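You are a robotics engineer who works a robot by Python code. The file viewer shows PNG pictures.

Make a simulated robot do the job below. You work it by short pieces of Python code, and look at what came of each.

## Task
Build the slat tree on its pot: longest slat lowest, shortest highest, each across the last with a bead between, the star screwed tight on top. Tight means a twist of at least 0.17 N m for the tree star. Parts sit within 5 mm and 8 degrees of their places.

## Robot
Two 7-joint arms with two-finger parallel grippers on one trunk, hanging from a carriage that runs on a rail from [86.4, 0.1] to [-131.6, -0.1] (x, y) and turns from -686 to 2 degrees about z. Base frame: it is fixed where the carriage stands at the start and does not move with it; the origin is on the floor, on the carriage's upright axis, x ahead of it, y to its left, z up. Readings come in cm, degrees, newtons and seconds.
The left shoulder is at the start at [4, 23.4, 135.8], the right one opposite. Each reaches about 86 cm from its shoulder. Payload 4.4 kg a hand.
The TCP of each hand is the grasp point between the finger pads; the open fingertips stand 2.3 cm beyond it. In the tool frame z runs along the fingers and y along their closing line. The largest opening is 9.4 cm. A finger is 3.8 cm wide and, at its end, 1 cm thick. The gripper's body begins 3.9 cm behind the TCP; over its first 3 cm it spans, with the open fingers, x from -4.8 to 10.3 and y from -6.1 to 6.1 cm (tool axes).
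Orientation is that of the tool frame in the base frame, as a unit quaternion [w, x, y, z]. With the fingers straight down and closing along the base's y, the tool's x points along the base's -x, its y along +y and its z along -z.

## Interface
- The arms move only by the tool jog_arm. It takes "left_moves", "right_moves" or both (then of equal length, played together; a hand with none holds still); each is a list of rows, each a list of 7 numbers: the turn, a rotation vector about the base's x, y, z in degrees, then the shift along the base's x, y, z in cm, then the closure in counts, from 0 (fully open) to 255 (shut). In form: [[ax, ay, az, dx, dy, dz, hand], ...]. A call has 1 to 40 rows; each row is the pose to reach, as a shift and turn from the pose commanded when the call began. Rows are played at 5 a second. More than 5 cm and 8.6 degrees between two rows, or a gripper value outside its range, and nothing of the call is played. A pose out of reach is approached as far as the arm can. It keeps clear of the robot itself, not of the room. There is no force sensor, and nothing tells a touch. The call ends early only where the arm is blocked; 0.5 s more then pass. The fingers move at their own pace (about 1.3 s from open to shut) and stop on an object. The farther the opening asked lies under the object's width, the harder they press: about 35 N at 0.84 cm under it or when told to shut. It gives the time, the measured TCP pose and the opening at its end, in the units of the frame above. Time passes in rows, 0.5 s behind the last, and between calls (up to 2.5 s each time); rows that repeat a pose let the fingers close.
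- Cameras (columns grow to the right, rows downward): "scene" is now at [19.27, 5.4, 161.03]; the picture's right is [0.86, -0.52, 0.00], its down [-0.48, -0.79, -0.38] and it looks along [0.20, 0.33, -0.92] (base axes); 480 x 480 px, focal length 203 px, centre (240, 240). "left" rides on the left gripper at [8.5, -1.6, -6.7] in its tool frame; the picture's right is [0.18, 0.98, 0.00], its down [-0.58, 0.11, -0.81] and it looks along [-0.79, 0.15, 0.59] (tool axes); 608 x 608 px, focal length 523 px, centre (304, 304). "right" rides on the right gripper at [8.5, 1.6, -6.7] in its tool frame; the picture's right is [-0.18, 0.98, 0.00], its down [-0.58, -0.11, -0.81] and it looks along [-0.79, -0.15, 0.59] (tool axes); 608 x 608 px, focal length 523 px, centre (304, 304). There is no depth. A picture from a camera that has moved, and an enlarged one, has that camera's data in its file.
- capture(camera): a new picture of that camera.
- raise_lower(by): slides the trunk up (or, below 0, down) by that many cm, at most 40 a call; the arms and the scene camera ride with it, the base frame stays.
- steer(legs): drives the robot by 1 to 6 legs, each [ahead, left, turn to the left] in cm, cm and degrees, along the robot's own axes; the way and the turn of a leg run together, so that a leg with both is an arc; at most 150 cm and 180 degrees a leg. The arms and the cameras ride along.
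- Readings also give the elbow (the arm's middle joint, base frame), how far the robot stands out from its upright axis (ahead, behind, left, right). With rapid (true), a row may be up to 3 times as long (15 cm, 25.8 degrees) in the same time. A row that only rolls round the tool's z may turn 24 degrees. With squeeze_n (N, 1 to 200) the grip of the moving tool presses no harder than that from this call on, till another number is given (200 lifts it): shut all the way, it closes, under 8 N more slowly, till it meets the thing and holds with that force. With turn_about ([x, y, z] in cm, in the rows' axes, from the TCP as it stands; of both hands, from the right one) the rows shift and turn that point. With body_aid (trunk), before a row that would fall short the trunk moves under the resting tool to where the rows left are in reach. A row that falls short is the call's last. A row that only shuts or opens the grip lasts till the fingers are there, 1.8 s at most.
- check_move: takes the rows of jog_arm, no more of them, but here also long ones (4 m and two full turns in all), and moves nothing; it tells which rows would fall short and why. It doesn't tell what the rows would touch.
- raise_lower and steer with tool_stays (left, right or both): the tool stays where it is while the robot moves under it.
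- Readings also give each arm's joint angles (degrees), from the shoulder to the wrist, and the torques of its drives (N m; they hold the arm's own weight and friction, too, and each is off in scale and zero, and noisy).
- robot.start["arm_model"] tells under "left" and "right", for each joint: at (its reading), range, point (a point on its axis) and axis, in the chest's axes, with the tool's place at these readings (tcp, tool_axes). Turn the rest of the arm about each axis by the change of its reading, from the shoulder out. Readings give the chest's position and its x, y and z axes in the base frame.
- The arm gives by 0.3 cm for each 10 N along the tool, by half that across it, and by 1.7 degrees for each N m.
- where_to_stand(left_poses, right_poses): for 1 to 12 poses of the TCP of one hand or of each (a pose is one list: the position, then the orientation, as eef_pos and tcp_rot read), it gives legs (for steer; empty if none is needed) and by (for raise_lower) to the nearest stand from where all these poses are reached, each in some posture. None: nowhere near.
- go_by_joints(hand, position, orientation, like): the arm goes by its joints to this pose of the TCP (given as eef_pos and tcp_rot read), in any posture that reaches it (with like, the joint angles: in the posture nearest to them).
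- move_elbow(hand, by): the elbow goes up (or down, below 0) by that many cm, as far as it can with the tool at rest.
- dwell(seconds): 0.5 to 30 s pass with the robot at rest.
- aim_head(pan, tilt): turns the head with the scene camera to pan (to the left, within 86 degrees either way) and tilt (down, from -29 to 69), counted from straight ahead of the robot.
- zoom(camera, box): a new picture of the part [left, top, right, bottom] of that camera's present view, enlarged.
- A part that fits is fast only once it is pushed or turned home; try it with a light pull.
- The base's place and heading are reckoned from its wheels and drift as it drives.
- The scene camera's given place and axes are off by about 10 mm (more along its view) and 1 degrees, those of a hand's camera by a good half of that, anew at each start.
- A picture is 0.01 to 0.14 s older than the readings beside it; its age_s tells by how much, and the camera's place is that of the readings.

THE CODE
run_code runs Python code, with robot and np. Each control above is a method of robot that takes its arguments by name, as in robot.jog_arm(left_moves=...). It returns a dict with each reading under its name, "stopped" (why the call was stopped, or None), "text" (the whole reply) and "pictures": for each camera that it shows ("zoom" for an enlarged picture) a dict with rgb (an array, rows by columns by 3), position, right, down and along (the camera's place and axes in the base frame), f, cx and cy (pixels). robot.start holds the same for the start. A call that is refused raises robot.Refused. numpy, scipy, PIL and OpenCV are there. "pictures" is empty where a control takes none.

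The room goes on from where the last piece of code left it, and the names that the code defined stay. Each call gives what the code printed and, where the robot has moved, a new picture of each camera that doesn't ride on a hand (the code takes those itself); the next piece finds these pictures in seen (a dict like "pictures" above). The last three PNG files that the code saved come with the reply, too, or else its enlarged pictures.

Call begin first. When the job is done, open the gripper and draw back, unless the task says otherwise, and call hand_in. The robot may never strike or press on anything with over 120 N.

Request:
begin()

```text
The code runs in /workdir/runs/start0.
t: 0.0
left_eef_pos: [29.66, 44.79, 110.14]
left_tcp_rot: [0.0, 0.0, 1.0, 0.0]
left_finger_gap: 9.41
left_joint angles: [-26.4, 65.4, 23.0, 131.6, 69.9, -100.4, 29.3]
left_joint torques: [3.09, 10.64, 10.81, 3.24, 0.01, -0.06, -0.01]
left_elbow: [0.2, 58.01, 121.47]
right_eef_pos: [56.46, 6.39, 131.12]
right_tcp_rot: [0.001, 0.0, 1.0, 0.0]
right_finger_gap: 9.4
right_joint angles: [96.4, 1.8, -80.0, 67.7, -87.9, 101.9, -113.3]
right_joint torques: [28.97, -0.83, 7.08, -0.83, 0.0, -0.03, -0.08]
right_elbow: [41.24, -21.52, 140.44]
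trunk travel left (down, up): [-57.5, 19.5]
robot x, y, heading: [-0.02, -0.13, -0.1]
stands out: [61.7, 9.4, 66.1, 29.6]
chest position: [0.05, 0.03, 135.95]
chest axes: [[1.0, 0.0, 0.0], [0.0, 1.0, 0.0], [0.0, 0.0, 1.0]]
head pan, tilt: [58.8, 67.6]
at 0 s; pictures: scene
```

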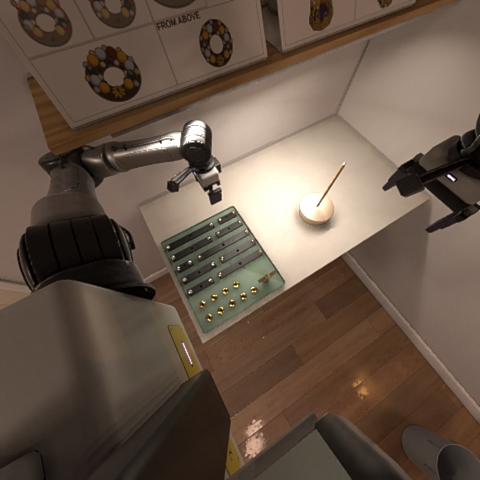

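```python
import json
from PIL import Image
print({k:v for k,v in robot.start.items() if k not in ('pictures','text')})
def save(p,name):
    Image.fromarray(np.asarray(p['rgb']).astype(np.uint8)).save(name)
z=robot.zoom(camera='scene',box=[150,190,310,350])
print(z['text']); print({k:v for k,v in z['pictures']['zoom'].items() if k!='rgb'})
save(z['pictures']['zoom'],'a.png')
z=robot.zoom(camera='scene',box=[270,140,380,250])
save(z['pictures']['zoom'],'b.png')
c=robot.capture(camera='left')
print({k:v for k,v in c['pictures']['left'].items() if k!='rgb'})
save(c['pictures']['left'],'c.png')
```

```text
{'stopped': None, 't': 0.0, 'left_eef_pos': [29.66, 44.79, 110.14], 'left_tcp_rot': [0.0, 0.0, 1.0, 0.0], 'left_finger_gap': 9.41, 'left_joint angles': [-26.4, 65.4, 23.0, 131.6, 69.9, -100.4, 29.3], 'left_joint torques': [3.09, 10.64, 10.81, 3.24, 0.01, -0.06, -0.01], 'left_elbow': [0.2, 58.01, 121.47], 'right_eef_pos': [56.46, 6.39, 131.12], 'right_tcp_rot': [0.001, 0.0, 1.0, 0.0], 'right_finger_gap': 9.4, 'right_joint angles': [96.4, 1.8, -80.0, 67.7, -87.9, 101.9, -113.3], 'right_joint torques': [28.97, -0.83, 7.08, -0.83, 0.0, -0.03, -0.08], 'right_elbow': [41.24, -21.52, 140.44], 'trunk travel left (down, up)': [-57.5, 19.5], 'robot x, y, heading': [-0.02, -0.13, -0.1], 'stands out': [61.7, 9.4, 66.1, 29.6], 'chest position': [0.05, 0.03, 135.95], 'chest axes': [[1.0, 0.0, 0.0], [0.0, 1.0, 0.0], [0.0, 0.0, 1.0]], 'head pan, tilt': [58.8, 67.6], 'arm_model': {'left': {'at': [-26.36, 65.42, 23.0, 131.59, 69.87, -100.36, 29.35], 'range': [[-66.0, 170.0], [-23.0, 147.0], [-147.0, 147.0], [2.0, 144.0], [-164.0, 164.0], [-115.0, 115.0], [-172.0, 172.0]], 'point': [[4.0, 16.14, 0.0], [4.0, 23.43, 0.0], [1.92, 33.65, -4.19], [0.16, 58.0, -14.24], [10.69, 55.44, -13.43], [29.67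, 44.77, -9.44], [29.67, 44.77, -14.94]], 'axis': [[0.0, -1.0, 0.0], [0.896, 0.0, -0.444], [0.1847, -0.9094, 0.3728], [-0.0215, -0.3829, -0.9235], [-0.8575, 0.4821, -0.1799], [-0.4901, -0.8717, 0.0002], [0.0, 0.0002, 1.0]], 'slides': [False, False, False, False, False, False, False], 'tcp': [29.67, 44.77, -25.64], 'tool_axes': [[-1.0, 0.0, 0.0], [0.0, 1.0, -0.0002], [0.0, -0.0002, -1.0]]}, 'right': {'at': [96.42, 1.77, -79.96, 67.72, -87.86, 101.88, -113.26], 'range': [[-66.0, 170.0], [-23.0, 147.0], [-147.0, 147.0], [2.0, 144.0], [-164.0, 164.0], [-115.0, 115.0], [-172.0, 172.0]], 'point': [[4.0, -16.14, 0.0], [4.0, -23.44, 0.0], [15.16, -23.78, 1.26], [41.23, -21.51, 4.74], [48.12, -13.41, 7.0], [56.67, 6.49, 11.55], [56.67, 6.49, 6.05]], 'axis': [[0.0, -1.0, 0.0], [0.1118, 0.0, -0.9937], [0.9933, -0.0309, 0.1117], [-0.1154, -0.1743, 0.9779], [0.3865, 0.899, 0.2058], [-0.9187, 0.3949, 0.0002], [-0.0002, 0.0, -1.0]], 'slides': [False, False, False, False, False, False, False], 'tcp': [56.67, 6.49, -4.65], 'tool_axes': [[-1.0, 0.0001, 0.0002], [0.0001, 1.0, 0.0], [-0.0002, 0.0, -1.0]]}}}
3.00 times; it has an f, cx and cy of its own
{'position': array([ 19.27,   5.4 , 161.03]), 'right': array([ 0.8555, -0.5178,  0.    ]), 'down': array([-0.4789, -0.7912, -0.3803]), 'along': array([ 0.1969,  0.3253, -0.9249]), 'f': 610.2, 'cx': 270.0, 'cy': 150.0, 'age_s': 0.035}
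{'position': array([ 21.25,  43.3 , 116.95]), 'right': array([-1.854e-01,  9.827e-01, -6.000e-04]), 'down': array([0.5815, 0.1102, 0.806 ]), 'along': array([ 0.7921,  0.1491, -0.5919]), 'f': 522.8, 'cx': 304.0, 'cy': 304.0, 'age_s': 0.028}
at 0 s; pictures: a.png, b.png, c.png
```

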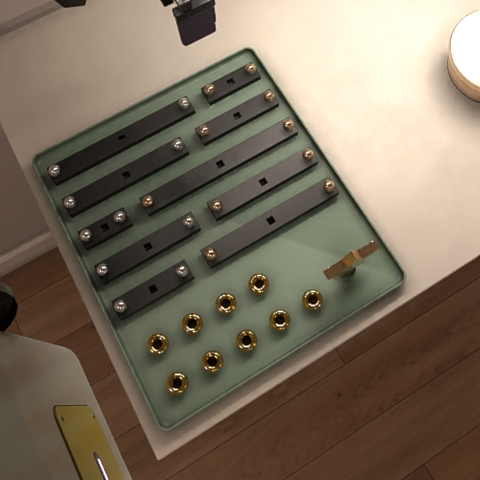

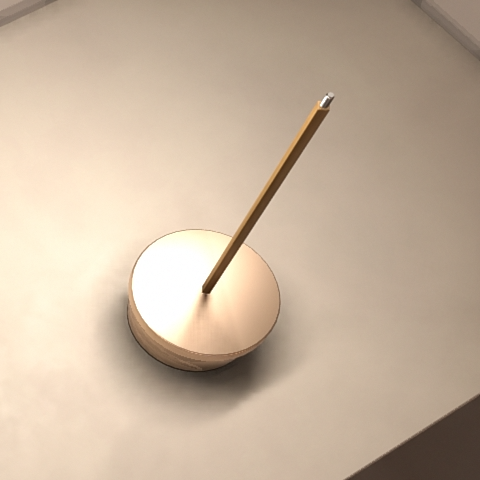

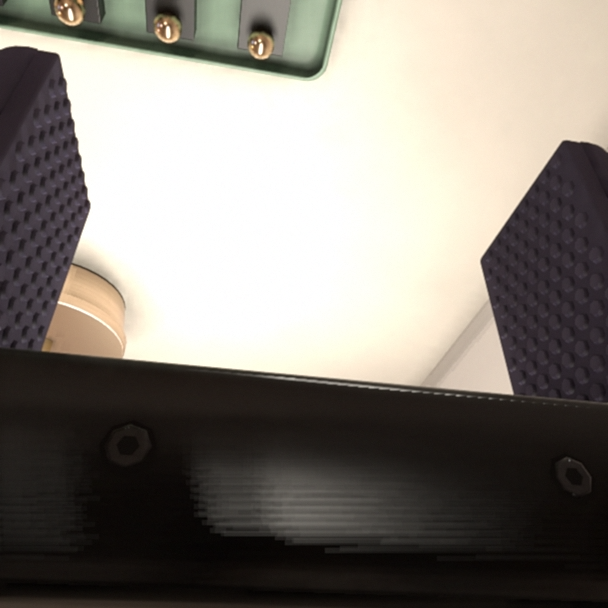

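```python
z=robot.zoom(camera='scene',box=[155,200,255,300]); save(z['pictures']['zoom'],'a.png')
z=robot.zoom(camera='scene',box=[195,250,290,345]); save(z['pictures']['zoom'],'b.png')
z=robot.zoom(camera='scene',box=[0,0,480,480]); 
z=robot.zoom(camera='scene',box=[160,0,440,140]); save(z['pictures']['zoom'],'c.png')
```

```text
at 0 s; pictures: a.png, b.png, c.png
```

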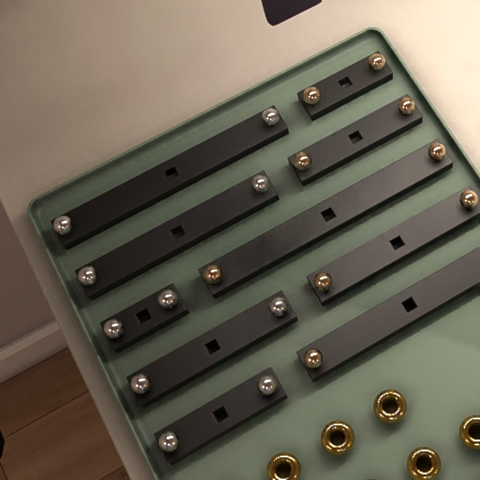

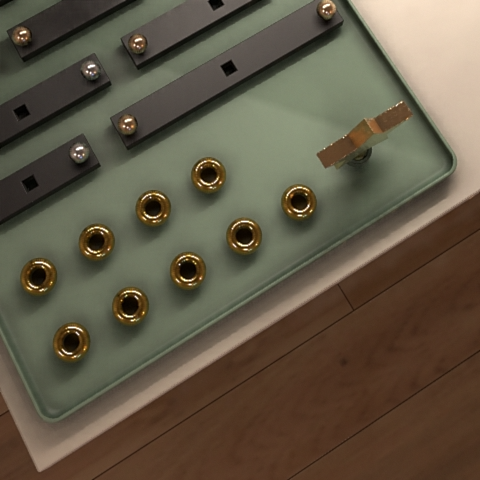

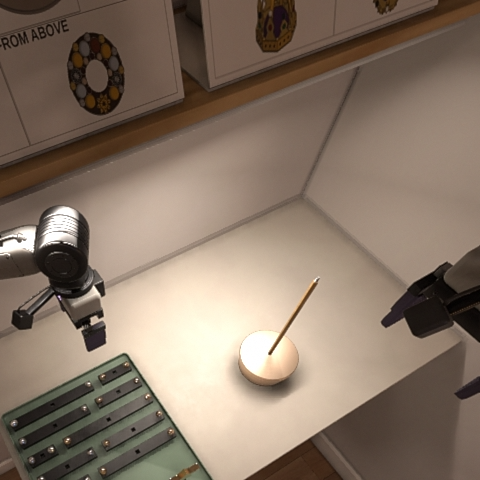

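```python
import cv2
from scipy.spatial.transform import Rotation as Rot
np.set_printoptions(precision=3,suppress=True,linewidth=160)
def ray(p,u,v):
    d=np.array(p['along'])+np.array(p['right'])*(u-p['cx'])/p['f']+np.array(p['down'])*(v-p['cy'])/p['f']
    return np.array(p['position'],float), d/np.linalg.norm(d)
def onz(p,u,v,z):
    o,d=ray(p,u,v); return o+d*(z-o[2])/d[2]
def proj(p,X):
    X=np.asarray(X,float)-np.array(p['position']); a=X@np.array(p['along'])
    return np.stack([p['cx']+p['f']*(X@np.array(p['right']))/a, p['cy']+p['f']*(X@np.array(p['down']))/a],-1)
def tri(rays):
    A=np.zeros((3,3));b=np.zeros(3)
    for o,d in rays:
        M=np.eye(3)-np.outer(d,d);A+=M;b+=M@o
    X=np.linalg.solve(A,b)
    return X,[round(float(np.linalg.norm(np.cross(X-o,d))),3) for o,d in rays]
S0=robot.capture(camera='scene')['pictures']['scene']
L0=c['pictures']['left']
def zz(box,u,v): return box[0]+u*(box[2]-box[0])/480, box[1]+v*(box[3]-box[1])/480
bx=[155,200,255,300]
for (a,b) in [((378,28),(322,77)),((377,62),(261,45)),((407,105),(167,27)),((437,151),(69,10))]:
    print(tri([ray(S0,*zz(bx,*a)),ray(L0,*b)]))
R0=robot.capture(camera='right')['pictures']['right']; save(R0,'a.png')
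```

```text
(array([41.926, 48.725, 81.509]), [0.612, 0.612])
(array([39.023, 44.063, 84.497]), [0.75, 0.75])
(array([38.585, 38.445, 85.646]), [0.922, 0.922])
(array([38.251, 33.134, 86.454]), [0.933, 0.933])
at 0 s; pictures: a.png
```

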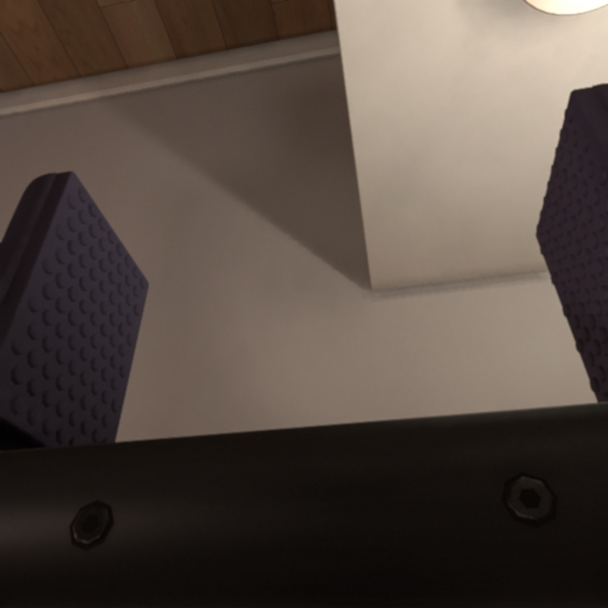

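```python
for zt in (80,83,86):
    print(zt)
    for n,(u,v) in dict(tabNL=(202,343),tabFL=(139,205),tabFR=(338,114),tabNR=(429,197),trayFR=(233.7,205.8),trayFL=(161,242),trayNL=(205,333),trayNR=(285,284),star=(266,281)).items():
        print('  ',n,onz(S0,u,v,zt))
b2=[270,140,380,250]
for zt in (86,88,90): print('rod base',onz(S0,*zz(b2,206,291),zt))
for zt in (105,110,115,120): print('rod top',onz(S0,*zz(b2,330,95),zt))
for zt in (120,125,130,135,140):print('shelf',onz(S0,50,150,zt),onz(S0,300,62,zt))
r=robot.aim_head(pan=58.8,tilt=35); print(r['text']); save(r['pictures']['scene'],'a.png') if r['pictures'] else None
```

```text
80
   tabNL [ 4.373  6.95  80.   ]
   tabFL [ 5.552 73.146 80.   ]
   tabFR [125.742  71.927  80.   ]
   tabNR [124.151   6.496  80.   ]
   trayFR [42.886 50.046 80.   ]
   trayFL [ 7.047 50.654 80.   ]
   trayNL [ 6.787  9.282 80.   ]
   trayNR [42.004  8.585 80.   ]
   star [36.237 13.46  80.   ]
83
   tabNL [ 4.925  6.893 83.   ]
   tabFL [ 6.06  70.638 83.   ]
   tabFR [121.8    69.464  83.   ]
   tabNR [120.268   6.455  83.   ]
   trayFR [42.012 48.393 83.   ]
   trayFL [ 7.499 48.979 83.   ]
   trayNL [ 7.249  9.138 83.   ]
   trayNR [41.162  8.467 83.   ]
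   star [35.609 13.162 83.   ]
86
   tabNL [ 5.476  6.836 86.   ]
   tabFL [ 6.568 68.13  86.   ]
   tabFR [117.858  67.001  86.   ]
   tabNR [116.385   6.415  86.   ]
   trayFR [41.137 46.74  86.   ]
   trayFL [ 7.952 47.303 86.   ]
   trayNL [ 7.711  8.995 86.   ]
   trayNR [40.321  8.349 86.   ]
   star [34.981 12.863 86.   ]
rod base [71.464 27.869 86.   ]
rod base [70.073 27.271 88.   ]
rod base [68.681 26.672 90.   ]
rod top [ 78.661  31.356 105.   ]
rod top [ 73.361  29.04  110.   ]
rod top [ 68.062  26.724 115.   ]
rod top [ 62.762  24.408 120.   ]
shelf [ -1.897  68.254 120.   ] [ 79.444  65.339 120.   ]
shelf [  0.682  60.594 125.   ] [ 72.111  58.034 125.   ]
shelf [  3.262  52.935 130.   ] [ 64.778  50.73  130.   ]
shelf [  5.841  45.275 135.   ] [ 57.445  43.426 135.   ]
shelf [  8.421  37.616 140.   ] [ 50.112  36.122 140.   ]
t: 1.4
left_eef_pos: [29.66, 44.79, 110.14]
left_tcp_rot: [0.0, 0.0, 1.0, 0.0]
left_finger_gap: 9.41
left_joint angles: [-26.4, 65.4, 23.0, 131.6, 69.9, -100.4, 29.3]
left_joint torques: [3.01, 10.56, 10.55, 3.2, 0.02, -0.01, -0.04]
left_elbow: [0.2, 58.01, 121.47]
right_eef_pos: [56.46, 6.39, 131.12]
right_tcp_rot: [0.001, 0.0, 1.0, 0.0]
right_finger_gap: 9.4
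right_joint angles: [96.4, 1.8, -80.0, 67.7, -87.9, 101.9, -113.3]
right_joint torques: [28.61, -0.83, 7.18, -0.75, -0.19, -0.05, 0.01]
right_elbow: [41.24, -21.52, 140.44]
trunk travel left (down, up): [-57.5, 19.5]
robot x, y, heading: [-0.02, -0.13, -0.1]
stands out: [61.7, 9.4, 66.1, 29.6]
chest position: [0.05, 0.03, 135.95]
chest axes: [[1.0, 0.0, 0.0], [0.0, 1.0, 0.0], [0.0, 0.0, 1.0]]
head pan, tilt: [58.8, 35.1]
at 1 s; pictures: scene
```

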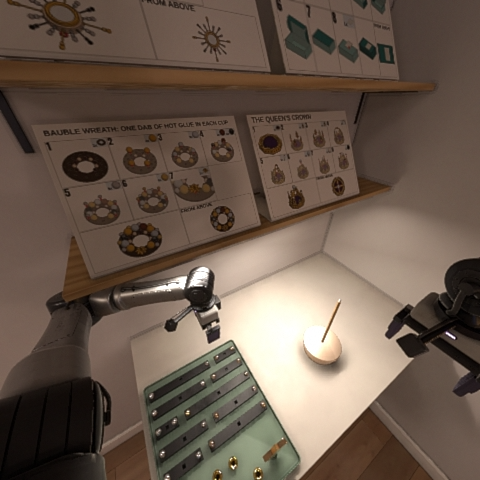

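```python
S1=seen['scene']
r=robot.aim_head(pan=65,tilt=0); S2=robot.capture(camera='scene')['pictures']['scene']; save(S2,'a.png')
r=robot.aim_head(pan=0,tilt=30); S3=robot.capture(camera='scene')['pictures']['scene']; save(S3,'b.png')
r=robot.aim_head(pan=-70,tilt=30); S4=robot.capture(camera='scene')['pictures']['scene']; save(S4,'c.png')
r=robot.aim_head(pan=58.8,tilt=60)
print(S1['position'],S2['position'],S3['position'],S4['position'])
```

```text
[ 21.2    8.59 165.8 ] [ 20.46   9.52 172.29] [ 26.35  -0.   166.72] [ 19.55  -9.72 166.72]
at 9 s; pictures: scene, a.png, b.png, c.png
```

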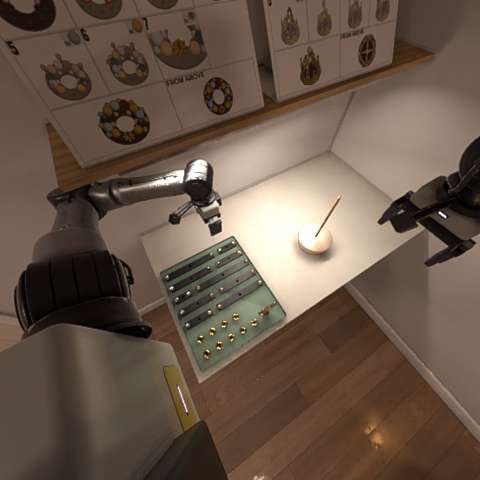

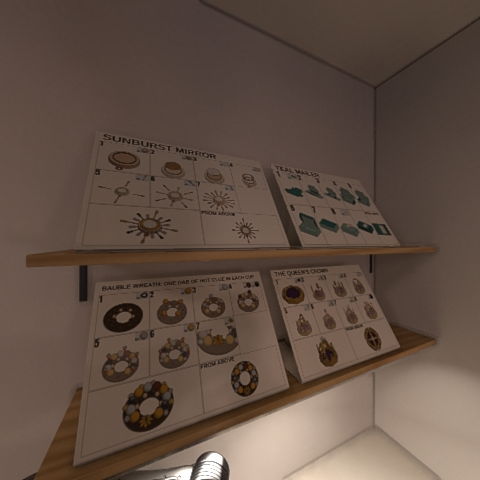

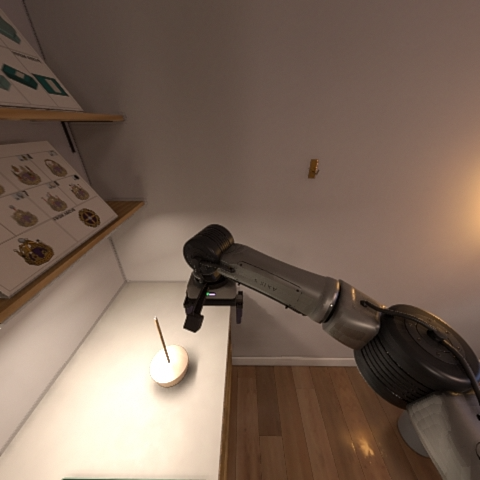

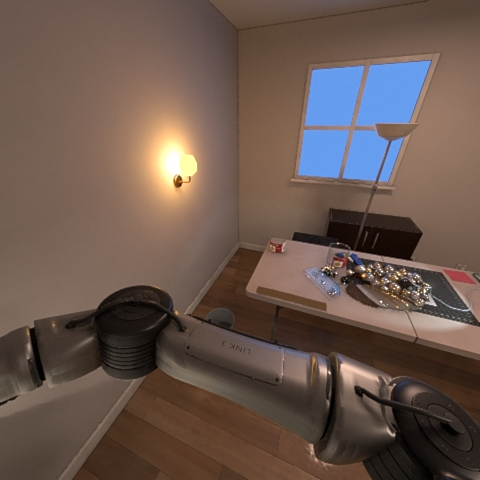

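```python
S5=seen['scene']
print('shelf R',tri([ray(S1,391,188),ray(S2,437,342),ray(S3,143,203),ray(S5,433,55)]))
print('shelf L',tri([ray(S1,63,293),ray(S5,64,188),ray(S0,49,148)]))
print('table FR',tri([ray(S1,323,252),ray(S2,374,427),ray(S3,126,281),ray(S5,329,152),ray(S0,338,114)]))
print('table NR',tri([ray(S3,233,281),ray(S0,429,197),ray(R0,371,288)]))
print('rod top',tri([ray(S3,156,318),ray(S0,*zz(b2,330,95)),ray(S1,339,300),ray(S5,339,197)]))
z=robot.zoom(camera='scene',box=[160,155,240,235]); save(z['pictures']['zoom'],'a.png')
z=robot.zoom(camera='scene',box=[360,155,480,275]); save(z['pictures']['zoom'],'b.png')
```

```text
shelf R (array([121.687,  47.821, 133.199]), [0.225, 0.171, 0.613, 0.443])
shelf L (array([  0.476,  62.11 , 124.095]), [0.404, 0.798, 0.395])
table FR (array([120.753,  69.558,  83.111]), [0.442, 1.357, 0.448, 0.384, 0.731])
table NR (array([139.948,   5.897,  67.169]), [0.868, 0.914, 0.164])
rod top (array([ 73.352,  29.156, 109.282]), [0.588, 0.53, 0.397, 0.159])
at 9 s; pictures: a.png, b.png
```

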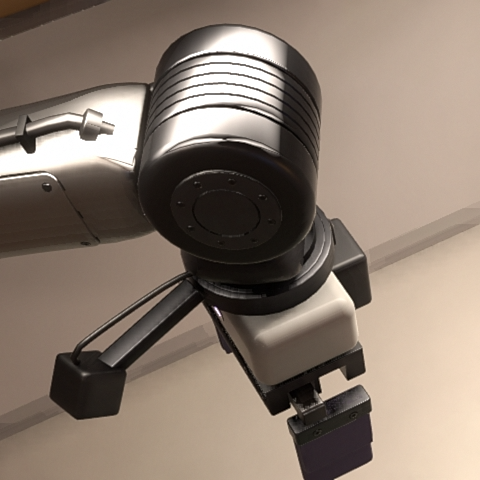

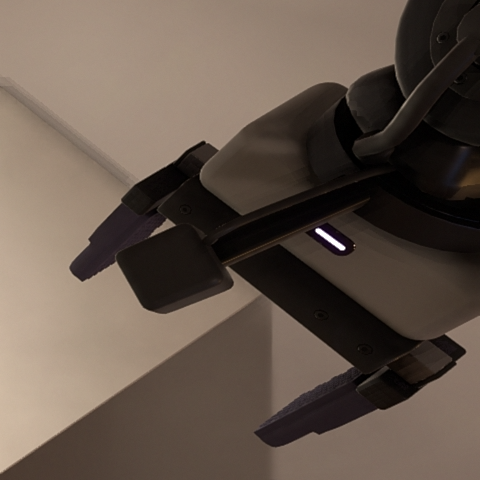

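```python
ST={k:v for k,v in robot.start.items()}
def upd(r):
    for k,v in r.items():
        if k not in('pictures',): ST[k]=v
    return r
def q2R(q): return Rot.from_quat([q[1],q[2],q[3],q[0]])
def R2q(R):
    q=R.as_quat(); return [float(q[3]),float(q[0]),float(q[1]),float(q[2])]
def pose(h): return np.array(ST[h+'_eef_pos'],float), q2R(ST[h+'_tcp_rot'])
GR={'left':0,'right':0}
def cnt(gap): return float(np.clip(255*(1-gap/9.4),0,255))
DOWN=q2R([0,0,1,0])
def RZ(a): return Rot.from_euler('z',a,degrees=True)
def ori(yaw=0,tilt=0):
    # yaw 0: camera on the -x side; tilt>0: camera goes up (hand leans away from the camera side)
    return RZ(yaw)*Rot.from_euler('y',tilt,degrees=True)*DOWN
print(ori(0,30).as_matrix())
print(robot.where_to_stand(left_poses=[[12,45,86]+R2q(ori(0)),[12,12,86]+R2q(ori(0)),[72,28,114]+R2q(ori(0))]))
r=robot.check_move(left_moves=[[0,0,0,5,-20,0,0]]); print(r['text'])
r=robot.aim_head(pan=86,tilt=45); save(robot.capture(camera='scene')['pictures']['scene'],'a.png')
r=robot.aim_head(pan=-86,tilt=55); save(robot.capture(camera='scene')['pictures']['scene'],'b.png')
r=upd(robot.aim_head(pan=60,tilt=45))
```

```text
[[-0.866  0.    -0.5  ]
 [ 0.     1.     0.   ]
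 [ 0.5    0.    -0.866]]
{'stopped': None, 'text': 'legs: [[14.92, 0.01, 0.0]]\nby: 0.0', 'legs': [[14.92, 0.01, 0.0]], 'by': 0.0, 'pictures': {}}
every row is in reach
at 16 s; pictures: scene, a.png, b.png
```

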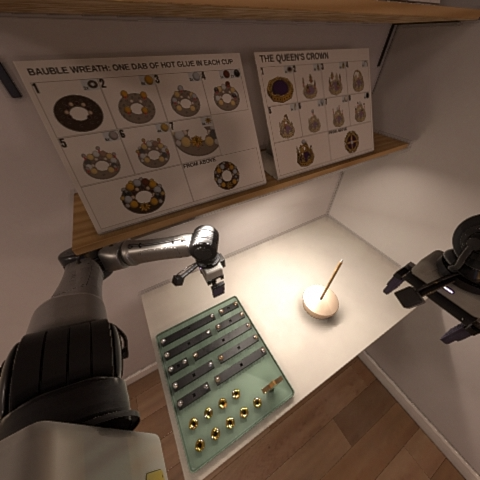

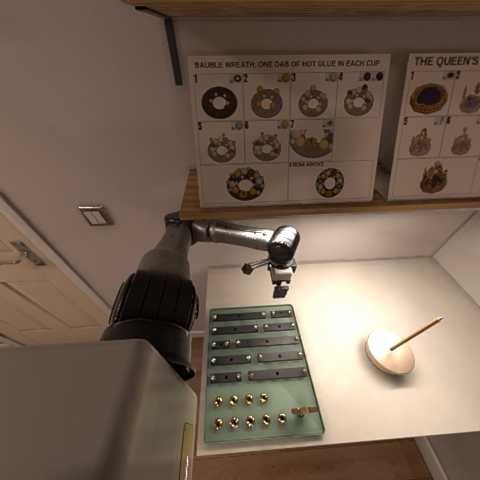

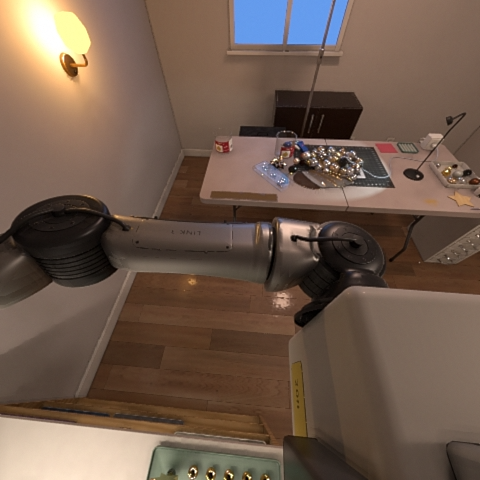

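```python
CMD={h:pose(h) for h in('left','right')}
def rows_for(h,wps,n_list):
    p0,R0=CMD[h]; rows=[]; pp,RR=p0,R0; g0=GR[h]
    for (p,R,g),n in zip(wps,n_list):
        rv=(R*RR.inv()).as_rotvec()
        for i in range(1,n+1):
            s=i/n; Ri=Rot.from_rotvec(rv*s)*RR; pi=pp+(p-pp)*s
            rows.append(list(np.degrees((Ri*R0.inv()).as_rotvec()))+list(pi-p0)+[g])
        pp,RR=p,R
    return [[float(x) for x in r] for r in rows]
def brief(h):
    p,R=pose(h); e=(R*CMD[h][1].inv()).as_rotvec()
    return f"{h} t={ST['t']} p={p} err={p-CMD[h][0]} rerr={np.degrees(e)} gap={ST[h+'_finger_gap']} elb={ST[h+'_elbow']} q={ST[h+'_joint angles']}"
def move(h,p=None,R=None,g=None,step=3.0,astep=7.0,hold=0,quiet=False,check=True,**kw):
    p0,R0=CMD[h]
    p=p0 if p is None else np.array(p,float); R=R0 if R is None else R
    g=GR[h] if g is None else g
    n=int(max(1,np.ceil(np.linalg.norm(p-p0)/step),np.ceil(np.degrees((R*R0.inv()).magnitude())/astep)))
    if n+hold>40:
        s=(38-hold)/n; rv=(R*R0.inv()).as_rotvec()
        r=move(h,p0+(p-p0)*s,Rot.from_rotvec(rv*s)*R0,g,step*1.001,astep*1.001,0,True,check,**kw)
        return move(h,p,R,g,step,astep,hold,quiet,check,**kw)
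    rows=rows_for(h,[(p,R,g)],[n]); rows+= [rows[-1]]*hold
    if check and (np.linalg.norm(p-p0)>4 or (R*R0.inv()).magnitude()>0.2):
        t=robot.check_move(**{h+'_moves':rows})['text']
        if 'every row is in reach' not in t: raise RuntimeError('check: '+t)
    r=upd(robot.jog_arm(**{h+'_moves':rows},**kw)); GR[h]=g
    CMD[h]=(p,R)
    if r['stopped']:
        print('STOPPED',r['stopped']); print(brief(h)); CMD[h]=pose(h); raise RuntimeError('stopped')
    if not quiet: print(brief(h))
    return r
r=move('left',[31,26,110]); print(r['text']); print(r['pictures'].keys())
r=move('right',[34,-24,118])
```

```text
left t=17.7 p=[ 30.89  25.91 110.06] err=[-0.11 -0.09  0.06] rerr=[0.115 0.    0.   ] gap=9.41 elb=[16.66, 53.98, 118.43] q=[29.1, 58.2, -42.0, 142.7, 66.1, -106.6, 68.1]
t: 17.7
left_eef_pos: [30.89, 25.91, 110.06]
left_tcp_rot: [0.0, 0.0, 1.0, 0.001]
left_finger_gap: 9.41
left_joint angles: [29.1, 58.2, -42.0, 142.7, 66.1, -106.6, 68.1]
left_joint torques: [6.67, 6.73, 9.64, 3.03, -0.03, 0.1, -0.11]
left_elbow: [16.66, 53.98, 118.43]
right_eef_pos: [56.46, 6.41, 131.12]
right_tcp_rot: [0.001, 0.0, 1.0, 0.0]
right_finger_gap: 9.4
right_joint angles: [96.4, 1.8, -80.0, 67.7, -87.9, 101.9, -113.2]
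right_joint torques: [27.74, -0.03, 7.36, -0.83, -0.19, -0.14, 0.03]
right_elbow: [41.3, -21.57, 140.52]
left joints allow a turn about the tool's z of: [240.0, -100.0]
trunk travel left (down, up): [-57.5, 19.5]
robot x, y, heading: [-0.02, -0.13, -0.1]
stands out: [61.7, 9.4, 61.9, 29.6]
chest position: [0.05, 0.04, 135.99]
chest axes: [[1.0, 0.0001, -0.0001], [-0.0001, 1.0, 0.0001], [0.0001, -0.0001, 1.0]]
head pan, tilt: [60.1, 45.0]
dict_keys([])
right t=21.0 p=[ 34.22 -23.87 117.95] err=[ 0.22  0.13 -0.05] rerr=[ 0.115 -0.115  0.   ] gap=9.4 elb=[24.25, -55.15, 134.11] q=[85.1, 62.0, -87.6, 139.8, -93.0, 90.4, -102.3]
at 21 s; pictures: scene
```

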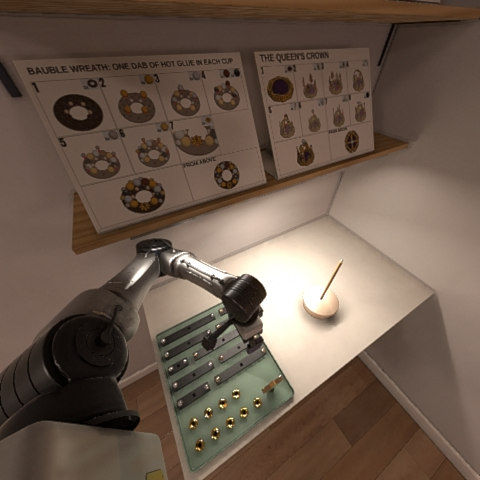

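```python
r=upd(robot.steer(legs=[[-55,0,0]])); print(r['text'])
CMD={h:pose(h) for h in('left','right')}
move('left',CMD['left'][0]+[8,-4,-12],ori(0,-35))
move('right',CMD['right'][0]+[5,2,-20],ori(0,-35))
for h in('left','right'):
    r=upd(robot.move_elbow(hand=h,by=-25)); print(r['stopped'],brief(h))
print(r['text'])
```

```text
t: 24.2
left_eef_pos: [-24.34, 26.23, 110.1]
left_tcp_rot: [-0.001, -0.006, 1.0, -0.001]
left_finger_gap: 9.41
left_joint angles: [29.5, 58.6, -42.2, 142.9, 66.6, -106.3, 68.3]
left_joint torques: [7.23, 6.41, 8.96, 3.31, 0.1, -0.06, -0.1]
left_elbow: [-39.14, 54.46, 118.4]
right_eef_pos: [-20.35, -23.54, 117.95]
right_tcp_rot: [0.0, -0.005, 1.0, 0.0]
right_finger_gap: 9.4
right_joint angles: [85.1, 61.9, -87.6, 139.7, -93.0, 90.5, -102.2]
right_joint torques: [15.89, -0.57, 6.08, -0.7, -0.06, 0.06, -0.18]
right_elbow: [-30.22, -54.93, 133.99]
trunk travel left (down, up): [-57.4, 19.6]
robot x, y, heading: [-54.71, 0.01, 0.9]
stands out: [39.1, 9.4, 62.0, 61.6]
chest position: [-54.98, 0.04, 135.78]
chest axes: [[0.9999, 0.011, 0.0004], [-0.011, 0.9999, -0.0002], [-0.0004, 0.0002, 1.0]]
head pan, tilt: [60.1, 45.0]
left t=25.9 p=[-16.38  22.43  98.19] err=[-0.04  0.2   0.09] rerr=[-0.034 -0.022  0.109] gap=9.41 elb=[-42.18, 50.83, 111.69] q=[18.1, 50.6, -56.1, 130.5, 10.2, -78.4, 66.5]
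Traceback (most recent call last):
  File "code9", line 4, in <module>
    move('right',CMD['right'][0]+[5,2,-20],ori(0,-35))
    ~~~~^^^^^^^^^^^^^^^^^^^^^^^^^^^^^^^^^^^^^^^^^^^^^^
  File "code8", line 27, in move
    if 'every row is in reach' not in t: raise RuntimeError('check: '+t)
                                         ^^^^^^^^^^^^^^^^^^^^^^^^^^^^^^^
RuntimeError: check: right hand would fall short: row 7 (row 7: joint 5 at its end (1 is at the shoulder); short by 0.9 cm and 2.0 degrees; another posture of the arm reaches the last pose; with body_aid the robot looks for a place from which the rows are in reach)
at 26 s; pictures: scene
```

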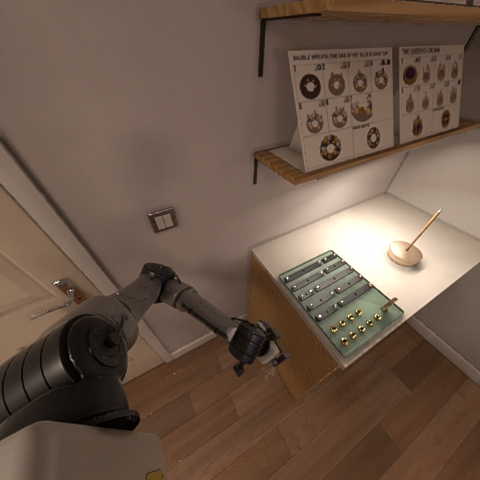

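```python
def gbj(h,p,R,like=None):
    kw={} if like is None else {'like':[float(x) for x in like]}
    r=upd(robot.go_by_joints(hand=h,position=[float(x) for x in p],orientation=R2q(R),**kw)); CMD[h]=(np.array(p,float),R)
    print(r['stopped'],brief(h)); return r
r=upd(robot.move_elbow(hand='left',by=-25)); print(r['stopped'],brief('left'))
r=gbj('right',[-16,-24,98],ori(0,-35),[0,20,-20,130,10,-75,20])
print(r['text'])
```

```text
None left t=27.9 p=[-16.41  22.45  98.21] err=[-0.07  0.22  0.11] rerr=[ 0.288 -0.166 -0.15 ] gap=9.41 elb=[-55.11, 30.74, 98.97] q=[-10.4, 11.5, -10.0, 130.6, 1.1, -84.0, 14.4]
None right t=32.5 p=[-16.07 -24.1   97.98] err=[-0.07 -0.1  -0.02] rerr=[ 0.069 -0.057 -0.219] gap=9.4 elb=[-53.32, -37.57, 100.89] q=[-9.4, 23.0, -13.5, 130.7, 5.8, -82.3, 25.8]
t: 32.5
left_eef_pos: [-16.41, 22.39, 98.19]
left_tcp_rot: [0.302, 0.001, 0.953, 0.002]
left_finger_gap: 9.41
left_joint angles: [-10.4, 11.6, -10.1, 130.7, 1.0, -84.0, 14.5]
left_joint torques: [4.08, 1.24, 2.23, 7.91, -0.2, 0.67, 0.01]
left_elbow: [-55.11, 30.74, 98.97]
right_eef_pos: [-16.07, -24.1, 97.98]
right_tcp_rot: [0.301, 0.002, 0.953, 0.0]
right_finger_gap: 9.4
right_joint angles: [-9.4, 23.0, -13.5, 130.7, 5.8, -82.3, 25.8]
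right_joint torques: [7.45, 3.62, 3.24, 5.41, -0.31, 0.44, -0.01]
right_elbow: [-53.32, -37.57, 100.89]
trunk travel left (down, up): [-57.4, 19.6]
robot x, y, heading: [-54.76, 0.02, 0.9]
stands out: [41.7, 9.4, 36.7, 44.5]
chest position: [-54.97, -0.02, 135.62]
chest axes: [[0.9999, 0.011, 0.0001], [-0.011, 0.9999, -0.0001], [-0.0001, 0.0001, 1.0]]
head pan, tilt: [60.1, 45.0]
at 32 s; pictures: scene
```

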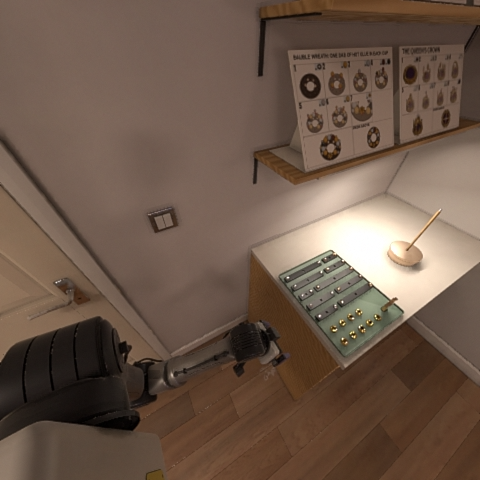

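```python
r=upd(robot.raise_lower(by=17)); print(r['stopped'],r['chest position'])
r=upd(robot.steer(legs=[[0,0,-135]])); print(r['stopped'],r['robot x, y, heading'])
r=upd(robot.aim_head(pan=-40,tilt=40))
print(r['text'])
```

```text
None [-55.04, -0.03, 152.72]
None [-55.19, 0.28, -133.8]
t: 43.2
left_eef_pos: [-65.8, -43.28, 115.14]
left_tcp_rot: [0.119, 0.879, 0.369, -0.277]
left_finger_gap: 9.41
left_joint angles: [-10.4, 11.5, -10.0, 130.6, 1.0, -83.9, 14.4]
left_joint torques: [3.36, 1.83, 2.12, 7.79, -0.22, 0.57, -0.05]
left_elbow: [-33.45, -21.25, 115.97]
right_eef_pos: [-99.25, -11.03, 114.93]
right_tcp_rot: [0.117, 0.879, 0.368, -0.279]
right_finger_gap: 9.4
right_joint angles: [-9.5, 23.0, -13.6, 130.5, 5.7, -82.1, 25.7]
right_joint torques: [6.98, 4.22, 3.5, 5.63, -0.28, 0.61, -0.02]
right_elbow: [-82.76, 24.97, 117.88]
trunk travel left (down, up): [-74.4, 2.6]
robot x, y, heading: [-55.19, 0.28, -133.7]
stands out: [41.7, 9.4, 36.6, 44.5]
chest position: [-54.99, -0.04, 152.73]
chest axes: [[-0.6913, -0.7226, 0.0], [0.7226, -0.6913, 0.0], [0.0, 0.0, 1.0]]
head pan, tilt: [-40.0, 39.9]
at 43 s; pictures: scene
```

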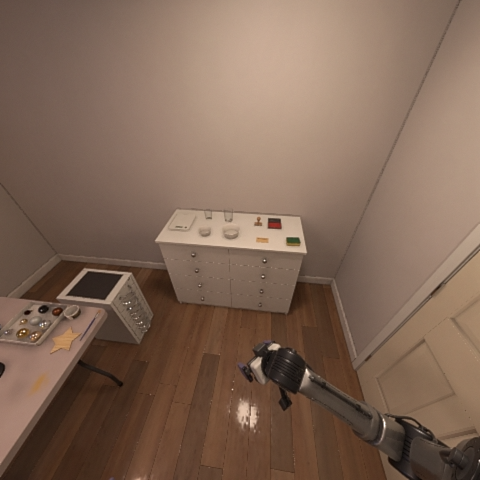

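```python
r=upd(robot.steer(legs=[[0,0,-135.6]])); print(r['stopped'],r['robot x, y, heading'],r['chest axes'])
r=upd(robot.aim_head(pan=-50,tilt=45))
print(r['text'])
```

```text
None [-54.79, -0.32, 89.7] [[0.0049, 1.0, 0.0], [-1.0, 0.0049, 0.0], [0.0, 0.0, 1.0]]
t: 50.2
left_eef_pos: [-76.78, 38.69, 115.06]
left_tcp_rot: [0.214, -0.669, 0.68, 0.213]
left_finger_gap: 9.41
left_joint angles: [-10.4, 11.5, -10.0, 130.6, 1.0, -83.9, 14.4]
left_joint torques: [4.01, 1.42, 2.46, 8.06, -0.16, 0.57, -0.02]
left_elbow: [-85.16, 0.47, 115.92]
right_eef_pos: [-30.3, 38.53, 115.04]
right_tcp_rot: [0.215, -0.668, 0.681, 0.211]
right_finger_gap: 9.4
right_joint angles: [-9.5, 23.0, -13.6, 130.5, 5.7, -82.1, 25.7]
right_joint torques: [6.69, 4.58, 3.5, 5.89, -0.3, 0.59, -0.07]
right_elbow: [-17.65, 1.1, 117.76]
trunk travel left (down, up): [-74.4, 2.6]
robot x, y, heading: [-54.79, -0.32, 89.7]
stands out: [41.7, 9.4, 36.6, 44.5]
chest position: [-55.0, -0.04, 152.73]
chest axes: [[0.0044, 1.0, 0.0], [-1.0, 0.0044, 0.0], [0.0, 0.0, 1.0]]
head pan, tilt: [-49.9, 45.0]
at 50 s; pictures: scene
```

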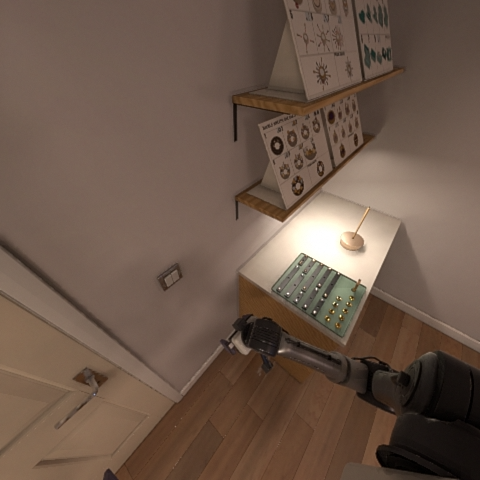

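```python
CMD={h:pose(h) for h in('left','right')}
move('right',CMD['right'][0]+[1,-1,7])
r=upd(robot.steer(legs=[[0,-80,0]])); print(r['stopped'],r['robot x, y, heading'],r['chest position'],r['chest axes'])
r=upd(robot.aim_head(pan=-20,tilt=62))
print(r['text'])
```

```text
right t=51.3 p=[-29.23  37.54 121.96] err=[ 0.07  0.01 -0.08] rerr=[0. 0. 0.] gap=9.4 elb=[-16.23, 3.24, 118.31] q=[-5.8, 25.0, -9.8, 140.3, 11.4, -94.9, 25.8]
None [24.28, -0.1, 89.0] [24.42, 0.09, 152.62] [[0.0161, 0.9999, 0.0], [-0.9999, 0.0161, 0.0001], [0.0001, 0.0, 1.0]]
t: 57.0
left_eef_pos: [3.23, 39.12, 115.09]
left_tcp_rot: [0.214, -0.665, 0.684, 0.211]
left_finger_gap: 9.41
left_joint angles: [-10.4, 11.5, -10.0, 130.6, 1.0, -83.9, 14.4]
left_joint torques: [3.71, 1.63, 2.04, 8.25, -0.18, 0.53, 0.01]
left_elbow: [-5.47, 0.82, 115.59]
right_eef_pos: [50.81, 37.19, 121.9]
right_tcp_rot: [0.216, -0.663, 0.685, 0.21]
right_finger_gap: 9.4
right_joint angles: [-5.8, 25.0, -9.8, 140.3, 11.4, -94.8, 25.8]
right_joint torques: [7.45, 4.84, 3.1, 4.88, -0.34, 0.71, 0.0]
right_elbow: [63.68, 3.03, 118.39]
trunk travel left (down, up): [-74.4, 2.6]
robot x, y, heading: [24.31, -0.1, 89.0]
stands out: [41.7, 9.4, 36.6, 45.9]
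chest position: [24.46, 0.09, 152.62]
chest axes: [[0.0162, 0.9999, 0.0], [-0.9999, 0.0162, 0.0], [0.0, 0.0, 1.0]]
head pan, tilt: [-20.1, 62.0]
at 57 s; pictures: scene
```

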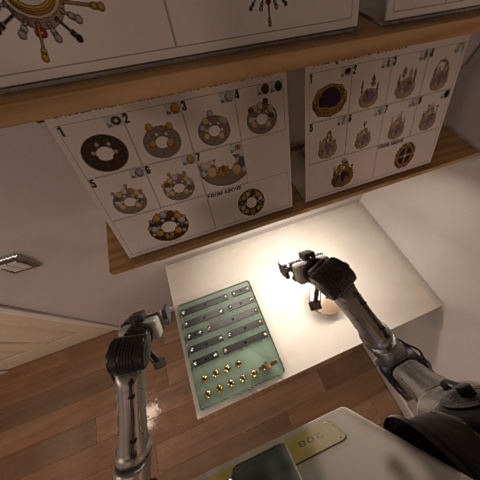

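```python
CMD={h:pose(h) for h in('left','right')}
def cap(cam): return robot.capture(camera=cam)['pictures'][cam]
def zoom(cam,box): return robot.zoom(camera=cam,box=[float(b) for b in box])['pictures']['zoom']
p=cap('right'); save(p,'a.png'); print(p['position'],p['along'])
p=cap('left'); save(p,'b.png')
save(zoom('scene',[170,270,310,410]),'c.png')
```

```text
[ 49.03  26.53 122.48] [ 0.18   0.983 -0.03 ]
at 57 s; pictures: a.png, b.png, c.png
```

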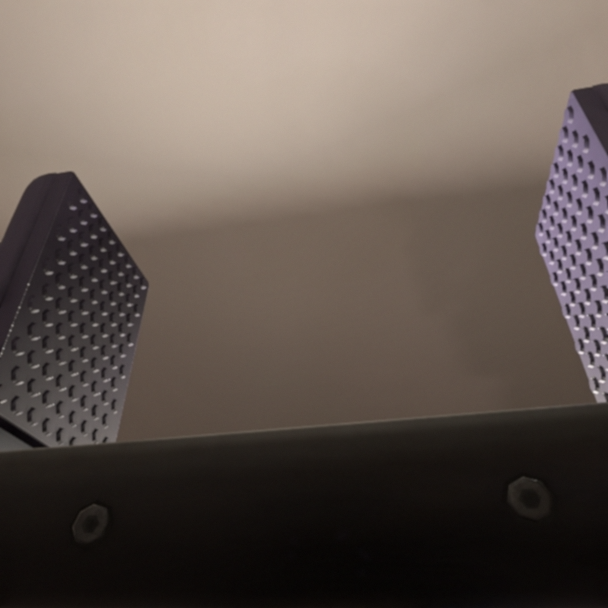

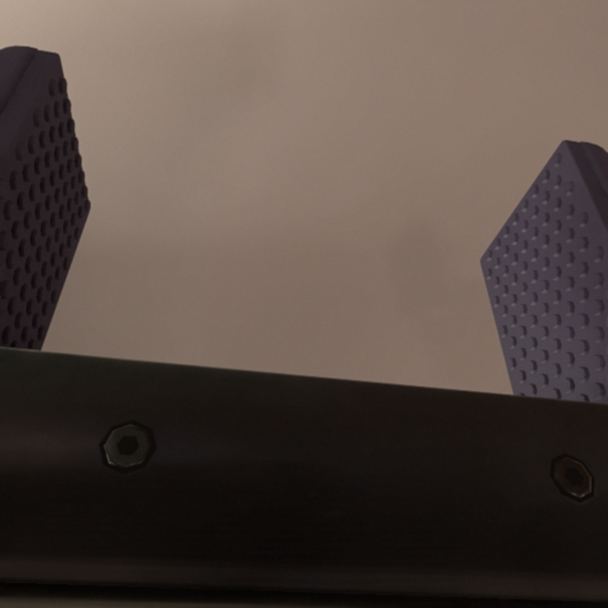

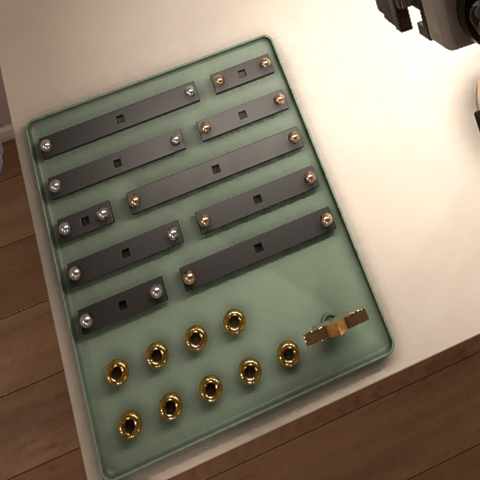

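```python
from scipy.optimize import least_squares
AM=robot.start['arm_model']
def fk(h,q,cp=None,cR=None,allp=False):
    m=AM[h]; R=np.eye(3); t=np.zeros(3); pts=[]
    for i in range(7):
        a=np.array(m['axis'][i]); a=a/np.linalg.norm(a); pt=np.array(m['point'][i])
        pts.append(R@pt+t)
        Ri=Rot.from_rotvec(a*np.radians(q[i]-m['at'][i])).as_matrix()
        t=t+R@(pt-Ri@pt); R=R@Ri
    p=R@np.array(m['tcp'])+t; Rt=R@np.array(m['tool_axes']).T
    cp=np.array(ST['chest position']) if cp is None else np.array(cp); cR=np.array(ST['chest axes']).T if cR is None else cR
    if allp: return cR@p+cp, Rot.from_matrix(cR@Rt), np.array([cR@x+cp for x in pts])
    return cR@p+cp, Rot.from_matrix(cR@Rt)
for h in('left','right'):
    p,R,pts=fk(h,ST[h+'_joint angles'],allp=True); print(p,pose(h)[0],np.degrees((R*pose(h)[1].inv()).as_rotvec()),pts[3])
def ik(h,p,R,q0,cp=None,cR=None,w=0.01):
    rg=np.array(AM[h]['range']); q0=np.clip(np.array(q0,float),rg[:,0]+3,rg[:,1]-3)
    def f(q):
        pp,RR=fk(h,q,cp,cR); return np.r_[pp-p,np.degrees((RR*R.inv()).as_rotvec())*0.5,(q-q0)*w]
    s=least_squares(f,q0,bounds=(rg[:,0]+2,rg[:,1]-2)); return s.x,np.linalg.norm(s.fun[:6])
cR=RZ(89).as_matrix()
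for cx,cz in((55,140),(55,148),(48,142)):
    print(cx,cz)
    for nm,p,yaw in(('slatFL',(17,46,85),0),('slatFR',(37,46,85),0),('slatNL',(13,25,85),0),('bead',(12,12,85),0),('bead',(30,12,85),0),('bead',(30,12,85),90),('rod',(71,28,113),0),('rod',(71,28,113),90),('rodlow',(71,28,90),0),('rodlow',(71,28,90),90)):
        q,e=ik('left',np.array(p,float),ori(yaw),[10,35,-20,110,30,-80,30],(cx,0,cz),cR)
        print('  ',nm,yaw,q.round(0),round(e,2),fk('left',q,(cx,0,cz),cR,True)[2][3].round(0))
```

```text
[  3.089  39.215 115.081] [  3.23  39.12 115.09] [ 0.164 -0.03  -0.063] [ -5.895   0.973 115.857]
[ 50.655  37.282 121.864] [ 50.81  37.19 121.9 ] [ 0.001 -0.025  0.121] [ 63.292   3.079 118.314]
55 140
   slatFL 0 [ 20.  42. -41.  77.  47. -72. -69.] 0.04 [  8.  17. 113.]
   slatFR 0 [ 26.  27. -53.  82.  37. -79. -48.] 0.03 [ 17.  21. 110.]
   slatNL 0 [ -7.  66. -46. 105.  43. -53. -48.] 0.04 [ -2.   5. 123.]
   bead 0 [-19.  75. -55. 113.  23. -39. -26.] 0.03 [ -4.   3. 128.]
   bead 0 [-12.  54. -62. 122.  12. -68. -20.] 0.01 [  3.   1. 116.]
   bead 90 [-35.  38. -29. 122.  10. -73.  44.] 0.02 [  9. -10. 113.]
   rod 0 [  52.   -8.  -80.  106.   56. -113.   15.] 0.03 [ 41.  34. 118.]
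   rod 90 [  52.   -8.  -80.  106.   56. -113.  105.] 0.05 [ 41.  34. 118.]
   rodlow 0 [ 23.  -7. -75.  82.  20. -95. -14.] 0.02 [ 39.  19. 106.]
   rodlow 90 [  8. -14. -56.  82.  -1. -98.  58.] 0.02 [ 43.  11. 105.]
55 148
   slatFL 0 [ 21.  34. -42.  58.  45. -62. -77.] 0.06 [ 13.  19. 119.]
   slatFR 0 [ 25.  20. -54.  64.  34. -68. -54.] 0.04 [ 21.  21. 116.]
   slatNL 0 [ -2.  57. -51.  89.  42. -47. -54.] 0.04 [  2.   6. 125.]
   bead 0 [-12.  65. -61.  97.  24. -35. -31.] 0.03 [ -1.   2. 130.]
   bead 0 [ -9.  47. -65. 106.  11. -59. -22.] 0.01 [  6.   2. 121.]
   bead 90 [-30.  33. -31. 106.   9. -63.  40.] 0.01 [ 12.  -9. 119.]
   rod 0 [  36.   -8.  -76.  101.   36. -113.    1.] 0.02 [ 40.  26. 119.]
   rod 90 [  36.   -8.  -76.  101.   36. -113.   90.] 0.05 [ 40.  26. 119.]
   rodlow 0 [ 19. -10. -73.  66.  15. -82. -19.] 0.03 [ 41.  17. 114.]
   rodlow 90 [  7. -15. -54.  66.  -3. -83.  57.] 0.03 [ 44.  11. 113.]
48 142
   slatFL 0 [ 21.  36. -46.  77.  43. -72. -62.] 0.04 [  5.  18. 113.]
   slatFR 0 [ 27.  18. -57.  75.  33. -78. -45.] 0.03 [ 16.  23. 110.]
   slatNL 0 [ -2.  58. -51. 106.  35. -59. -41.] 0.03 [ -6.   6. 120.]
   bead 0 [-16.  66. -57. 114.  18. -50. -24.] 0.02 [ -8.   2. 124.]
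   bead 0 [ -7.  43. -68. 118.   9. -75. -17.] 0.01 [  1.   2. 113.]
   bead 90 [-29.  30. -38. 118.   3. -77.  47.] 0.02 [  7.  -9. 112.]
   rod 0 [  46.  -19.  -77.   91.   45. -113.    7.] 0.03 [ 40.  29. 118.]
   rod 90 [  46.  -19.  -77.   91.   45. -113.   96.] 0.05 [ 40.  29. 118.]
   rodlow 0 [ 23. -19. -73.  63.  16. -87. -16.] 0.03 [ 40.  18. 111.]
   rodlow 90 [ 18. -21. -66.  63.   8. -89.  68.] 0.06 [ 41.  16. 110.]
at 57 s; pictures: none, as the robot has not moved
```

```python
r=upd(robot.steer(legs=[[0,-31,0]])); print(r['stopped'],r['robot x, y, heading'],r['chest position'],r['chest axes'])
CMD={h:pose(h) for h in('left','right')}
move('right',CMD['right'][0]+[12,-1,0])
r=upd(robot.raise_lower(by=-3))
r=upd(robot.aim_head(pan=0,tilt=69))
CMD={h:pose(h) for h in('left','right')}
print(r['text'])
save(zoom('scene',[240,240,360,360]),'a.png')
```

```text
None [55.36, -0.0, 89.0] [55.38, 0.01, 152.62] [[0.0135, 0.9999, 0.0], [-0.9999, 0.0135, -0.0001], [-0.0001, 0.0, 1.0]]
right t=61.4 p=[ 93.22  36.39 121.82] err=[-0.25  0.06 -0.11] rerr=[0. 0. 0.] gap=9.4 elb=[100.75, -2.16, 122.86] q=[-16.4, 35.3, 10.9, 135.8, 29.9, -83.1, 18.8]
t: 63.7
left_eef_pos: [34.01, 39.17, 112.12]
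left_tcp_rot: [0.215, -0.665, 0.683, 0.212]
left_finger_gap: 9.41
left_joint angles: [-10.5, 11.5, -10.0, 130.6, 0.9, -83.8, 14.4]
left_joint torques: [4.2, 1.82, 2.54, 7.77, -0.18, 0.64, -0.07]
left_elbow: [25.23, 0.78, 113.24]
right_eef_pos: [93.2, 36.35, 118.82]
right_tcp_rot: [0.216, -0.664, 0.684, 0.21]
right_finger_gap: 9.4
right_joint angles: [-16.4, 35.3, 10.9, 135.8, 29.9, -83.1, 18.7]
right_joint torques: [5.06, 11.94, 4.46, 5.14, -0.25, 0.75, -0.12]
right_elbow: [100.96, -2.26, 120.05]
trunk travel left (down, up): [-71.4, 5.6]
robot x, y, heading: [55.11, 0.23, 89.2]
stands out: [41.7, 9.4, 36.6, 53.4]
chest position: [55.37, 0.14, 149.71]
chest axes: [[0.0135, 0.9999, 0.0], [-0.9999, 0.0135, 0.0], [0.0, 0.0, 1.0]]
head pan, tilt: [-0.1, 68.7]
at 64 s; pictures: scene, a.png
```

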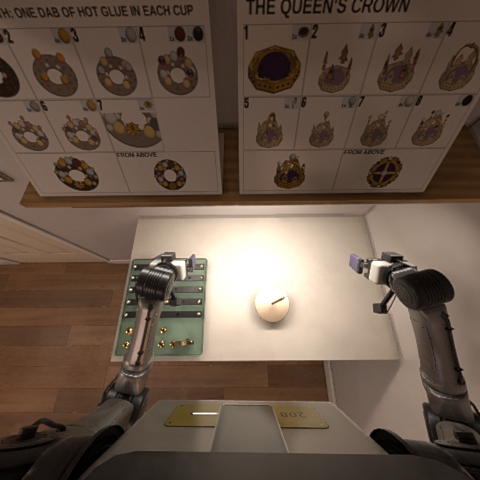

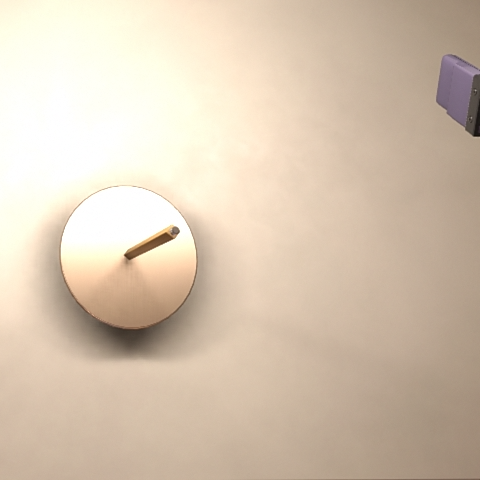

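```python
CAM0={'left':dict(t=np.array([8.5,-1.6,-6.7])),'right':dict(t=np.array([8.5,1.6,-6.7]))}
for h in('left','right'):
    p=cap(h); P,R=pose(h); Ri=R.inv()
    CAM0[h]['t']=Ri.apply(p['position']-P); M=np.array([Ri.apply(p[k]) for k in('right','down','along')]).T
    CAM0[h]['R']=Rot.from_matrix(M); CAM0[h]['f']=p['f']; print(h,CAM0[h]['t'],M.T,p['f'])
CAM={h:dict(CAM0[h]) for h in CAM0}
def lookpos(h,T,R,dist,uv=(304,190)):
    c=CAM[h]; d=np.array([(uv[0]-304)/c['f'],(uv[1]-304)/c['f'],1]); d/=np.linalg.norm(d)
    return np.array(T,float)-R.apply(c['R'].apply(d)*dist+c['t'])
def shot(h,box=None):
    r=robot.capture(camera=h) if box is None else robot.zoom(camera=h,box=[float(b) for b in box])
    p=dict(r['pictures'][h if box is None else 'zoom']); p['h']=h
    if h!='scene':
        # tool pose recovered from the nominal camera data, and as read
        p['P'],p['Rt']=pose(h); p['q']=list(ST[h+'_joint angles']); p['cmd']=CMD[h]
    return p
def cal(p):
    c=CAM[p['h']]; o=dict(p); M=(p['Rt']*c['R']).as_matrix()
    o['position']=p['P']+p['Rt'].apply(c['t']); o['right'],o['down'],o['along']=M.T; o['f']=p['f']*c['f']/CAM0[p['h']]['f']; return o
VL=[]
for T,yaw,tilt,dist in [((25,32,84),90,10,32),((25,32,84),45,25,32),((25,32,84),0,35,32)]:
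    R=ori(yaw,tilt); p=lookpos('left',T,R,dist); print(p)
    move('left',p,R,hold=2); VL.append(shot('left'))
for i,n in enumerate('abc'): save(VL[i],n+'.png')
```

```text
left [ 8.323 -1.491 -6.723] [[ 0.183  0.983  0.001]
 [-0.581  0.109 -0.806]
 [-0.793  0.147  0.591]] 522.8
right [ 8.383  1.585 -6.667] [[-0.182  0.983 -0.001]
 [-0.581 -0.108 -0.807]
 [-0.793 -0.147  0.591]] 522.8
[ 27.348  22.681 103.174]
left t=65.5 p=[ 27.19  22.54 103.18] err=[-0.158 -0.141  0.006] rerr=[-0.066  0.     0.   ] gap=9.41 elb=[20.86, -6.39, 115.44] q=[-22.7, 16.7, -1.8, 126.3, 17.3, -111.7, 12.9]
[ 23.805  27.484 104.933]
left t=67.4 p=[ 23.73  27.46 105.02] err=[-0.075 -0.024  0.087] rerr=[-0.246  0.05   0.225] gap=9.41 elb=[6.53, 8.1, 121.99] q=[1.5, 44.9, -35.0, 119.0, 36.6, -115.7, 0.2]
[ 24.658  29.652 105.316]
left t=69.4 p=[ 24.52  29.66 105.39] err=[-0.138  0.008  0.074] rerr=[ 0.    -0.087  0.   ] gap=9.41 elb=[5.19, 14.35, 124.58] q=[18.2, 49.2, -64.0, 121.2, 21.3, -114.8, -27.7]
at 69 s; pictures: scene, a.png, b.png, c.png
```

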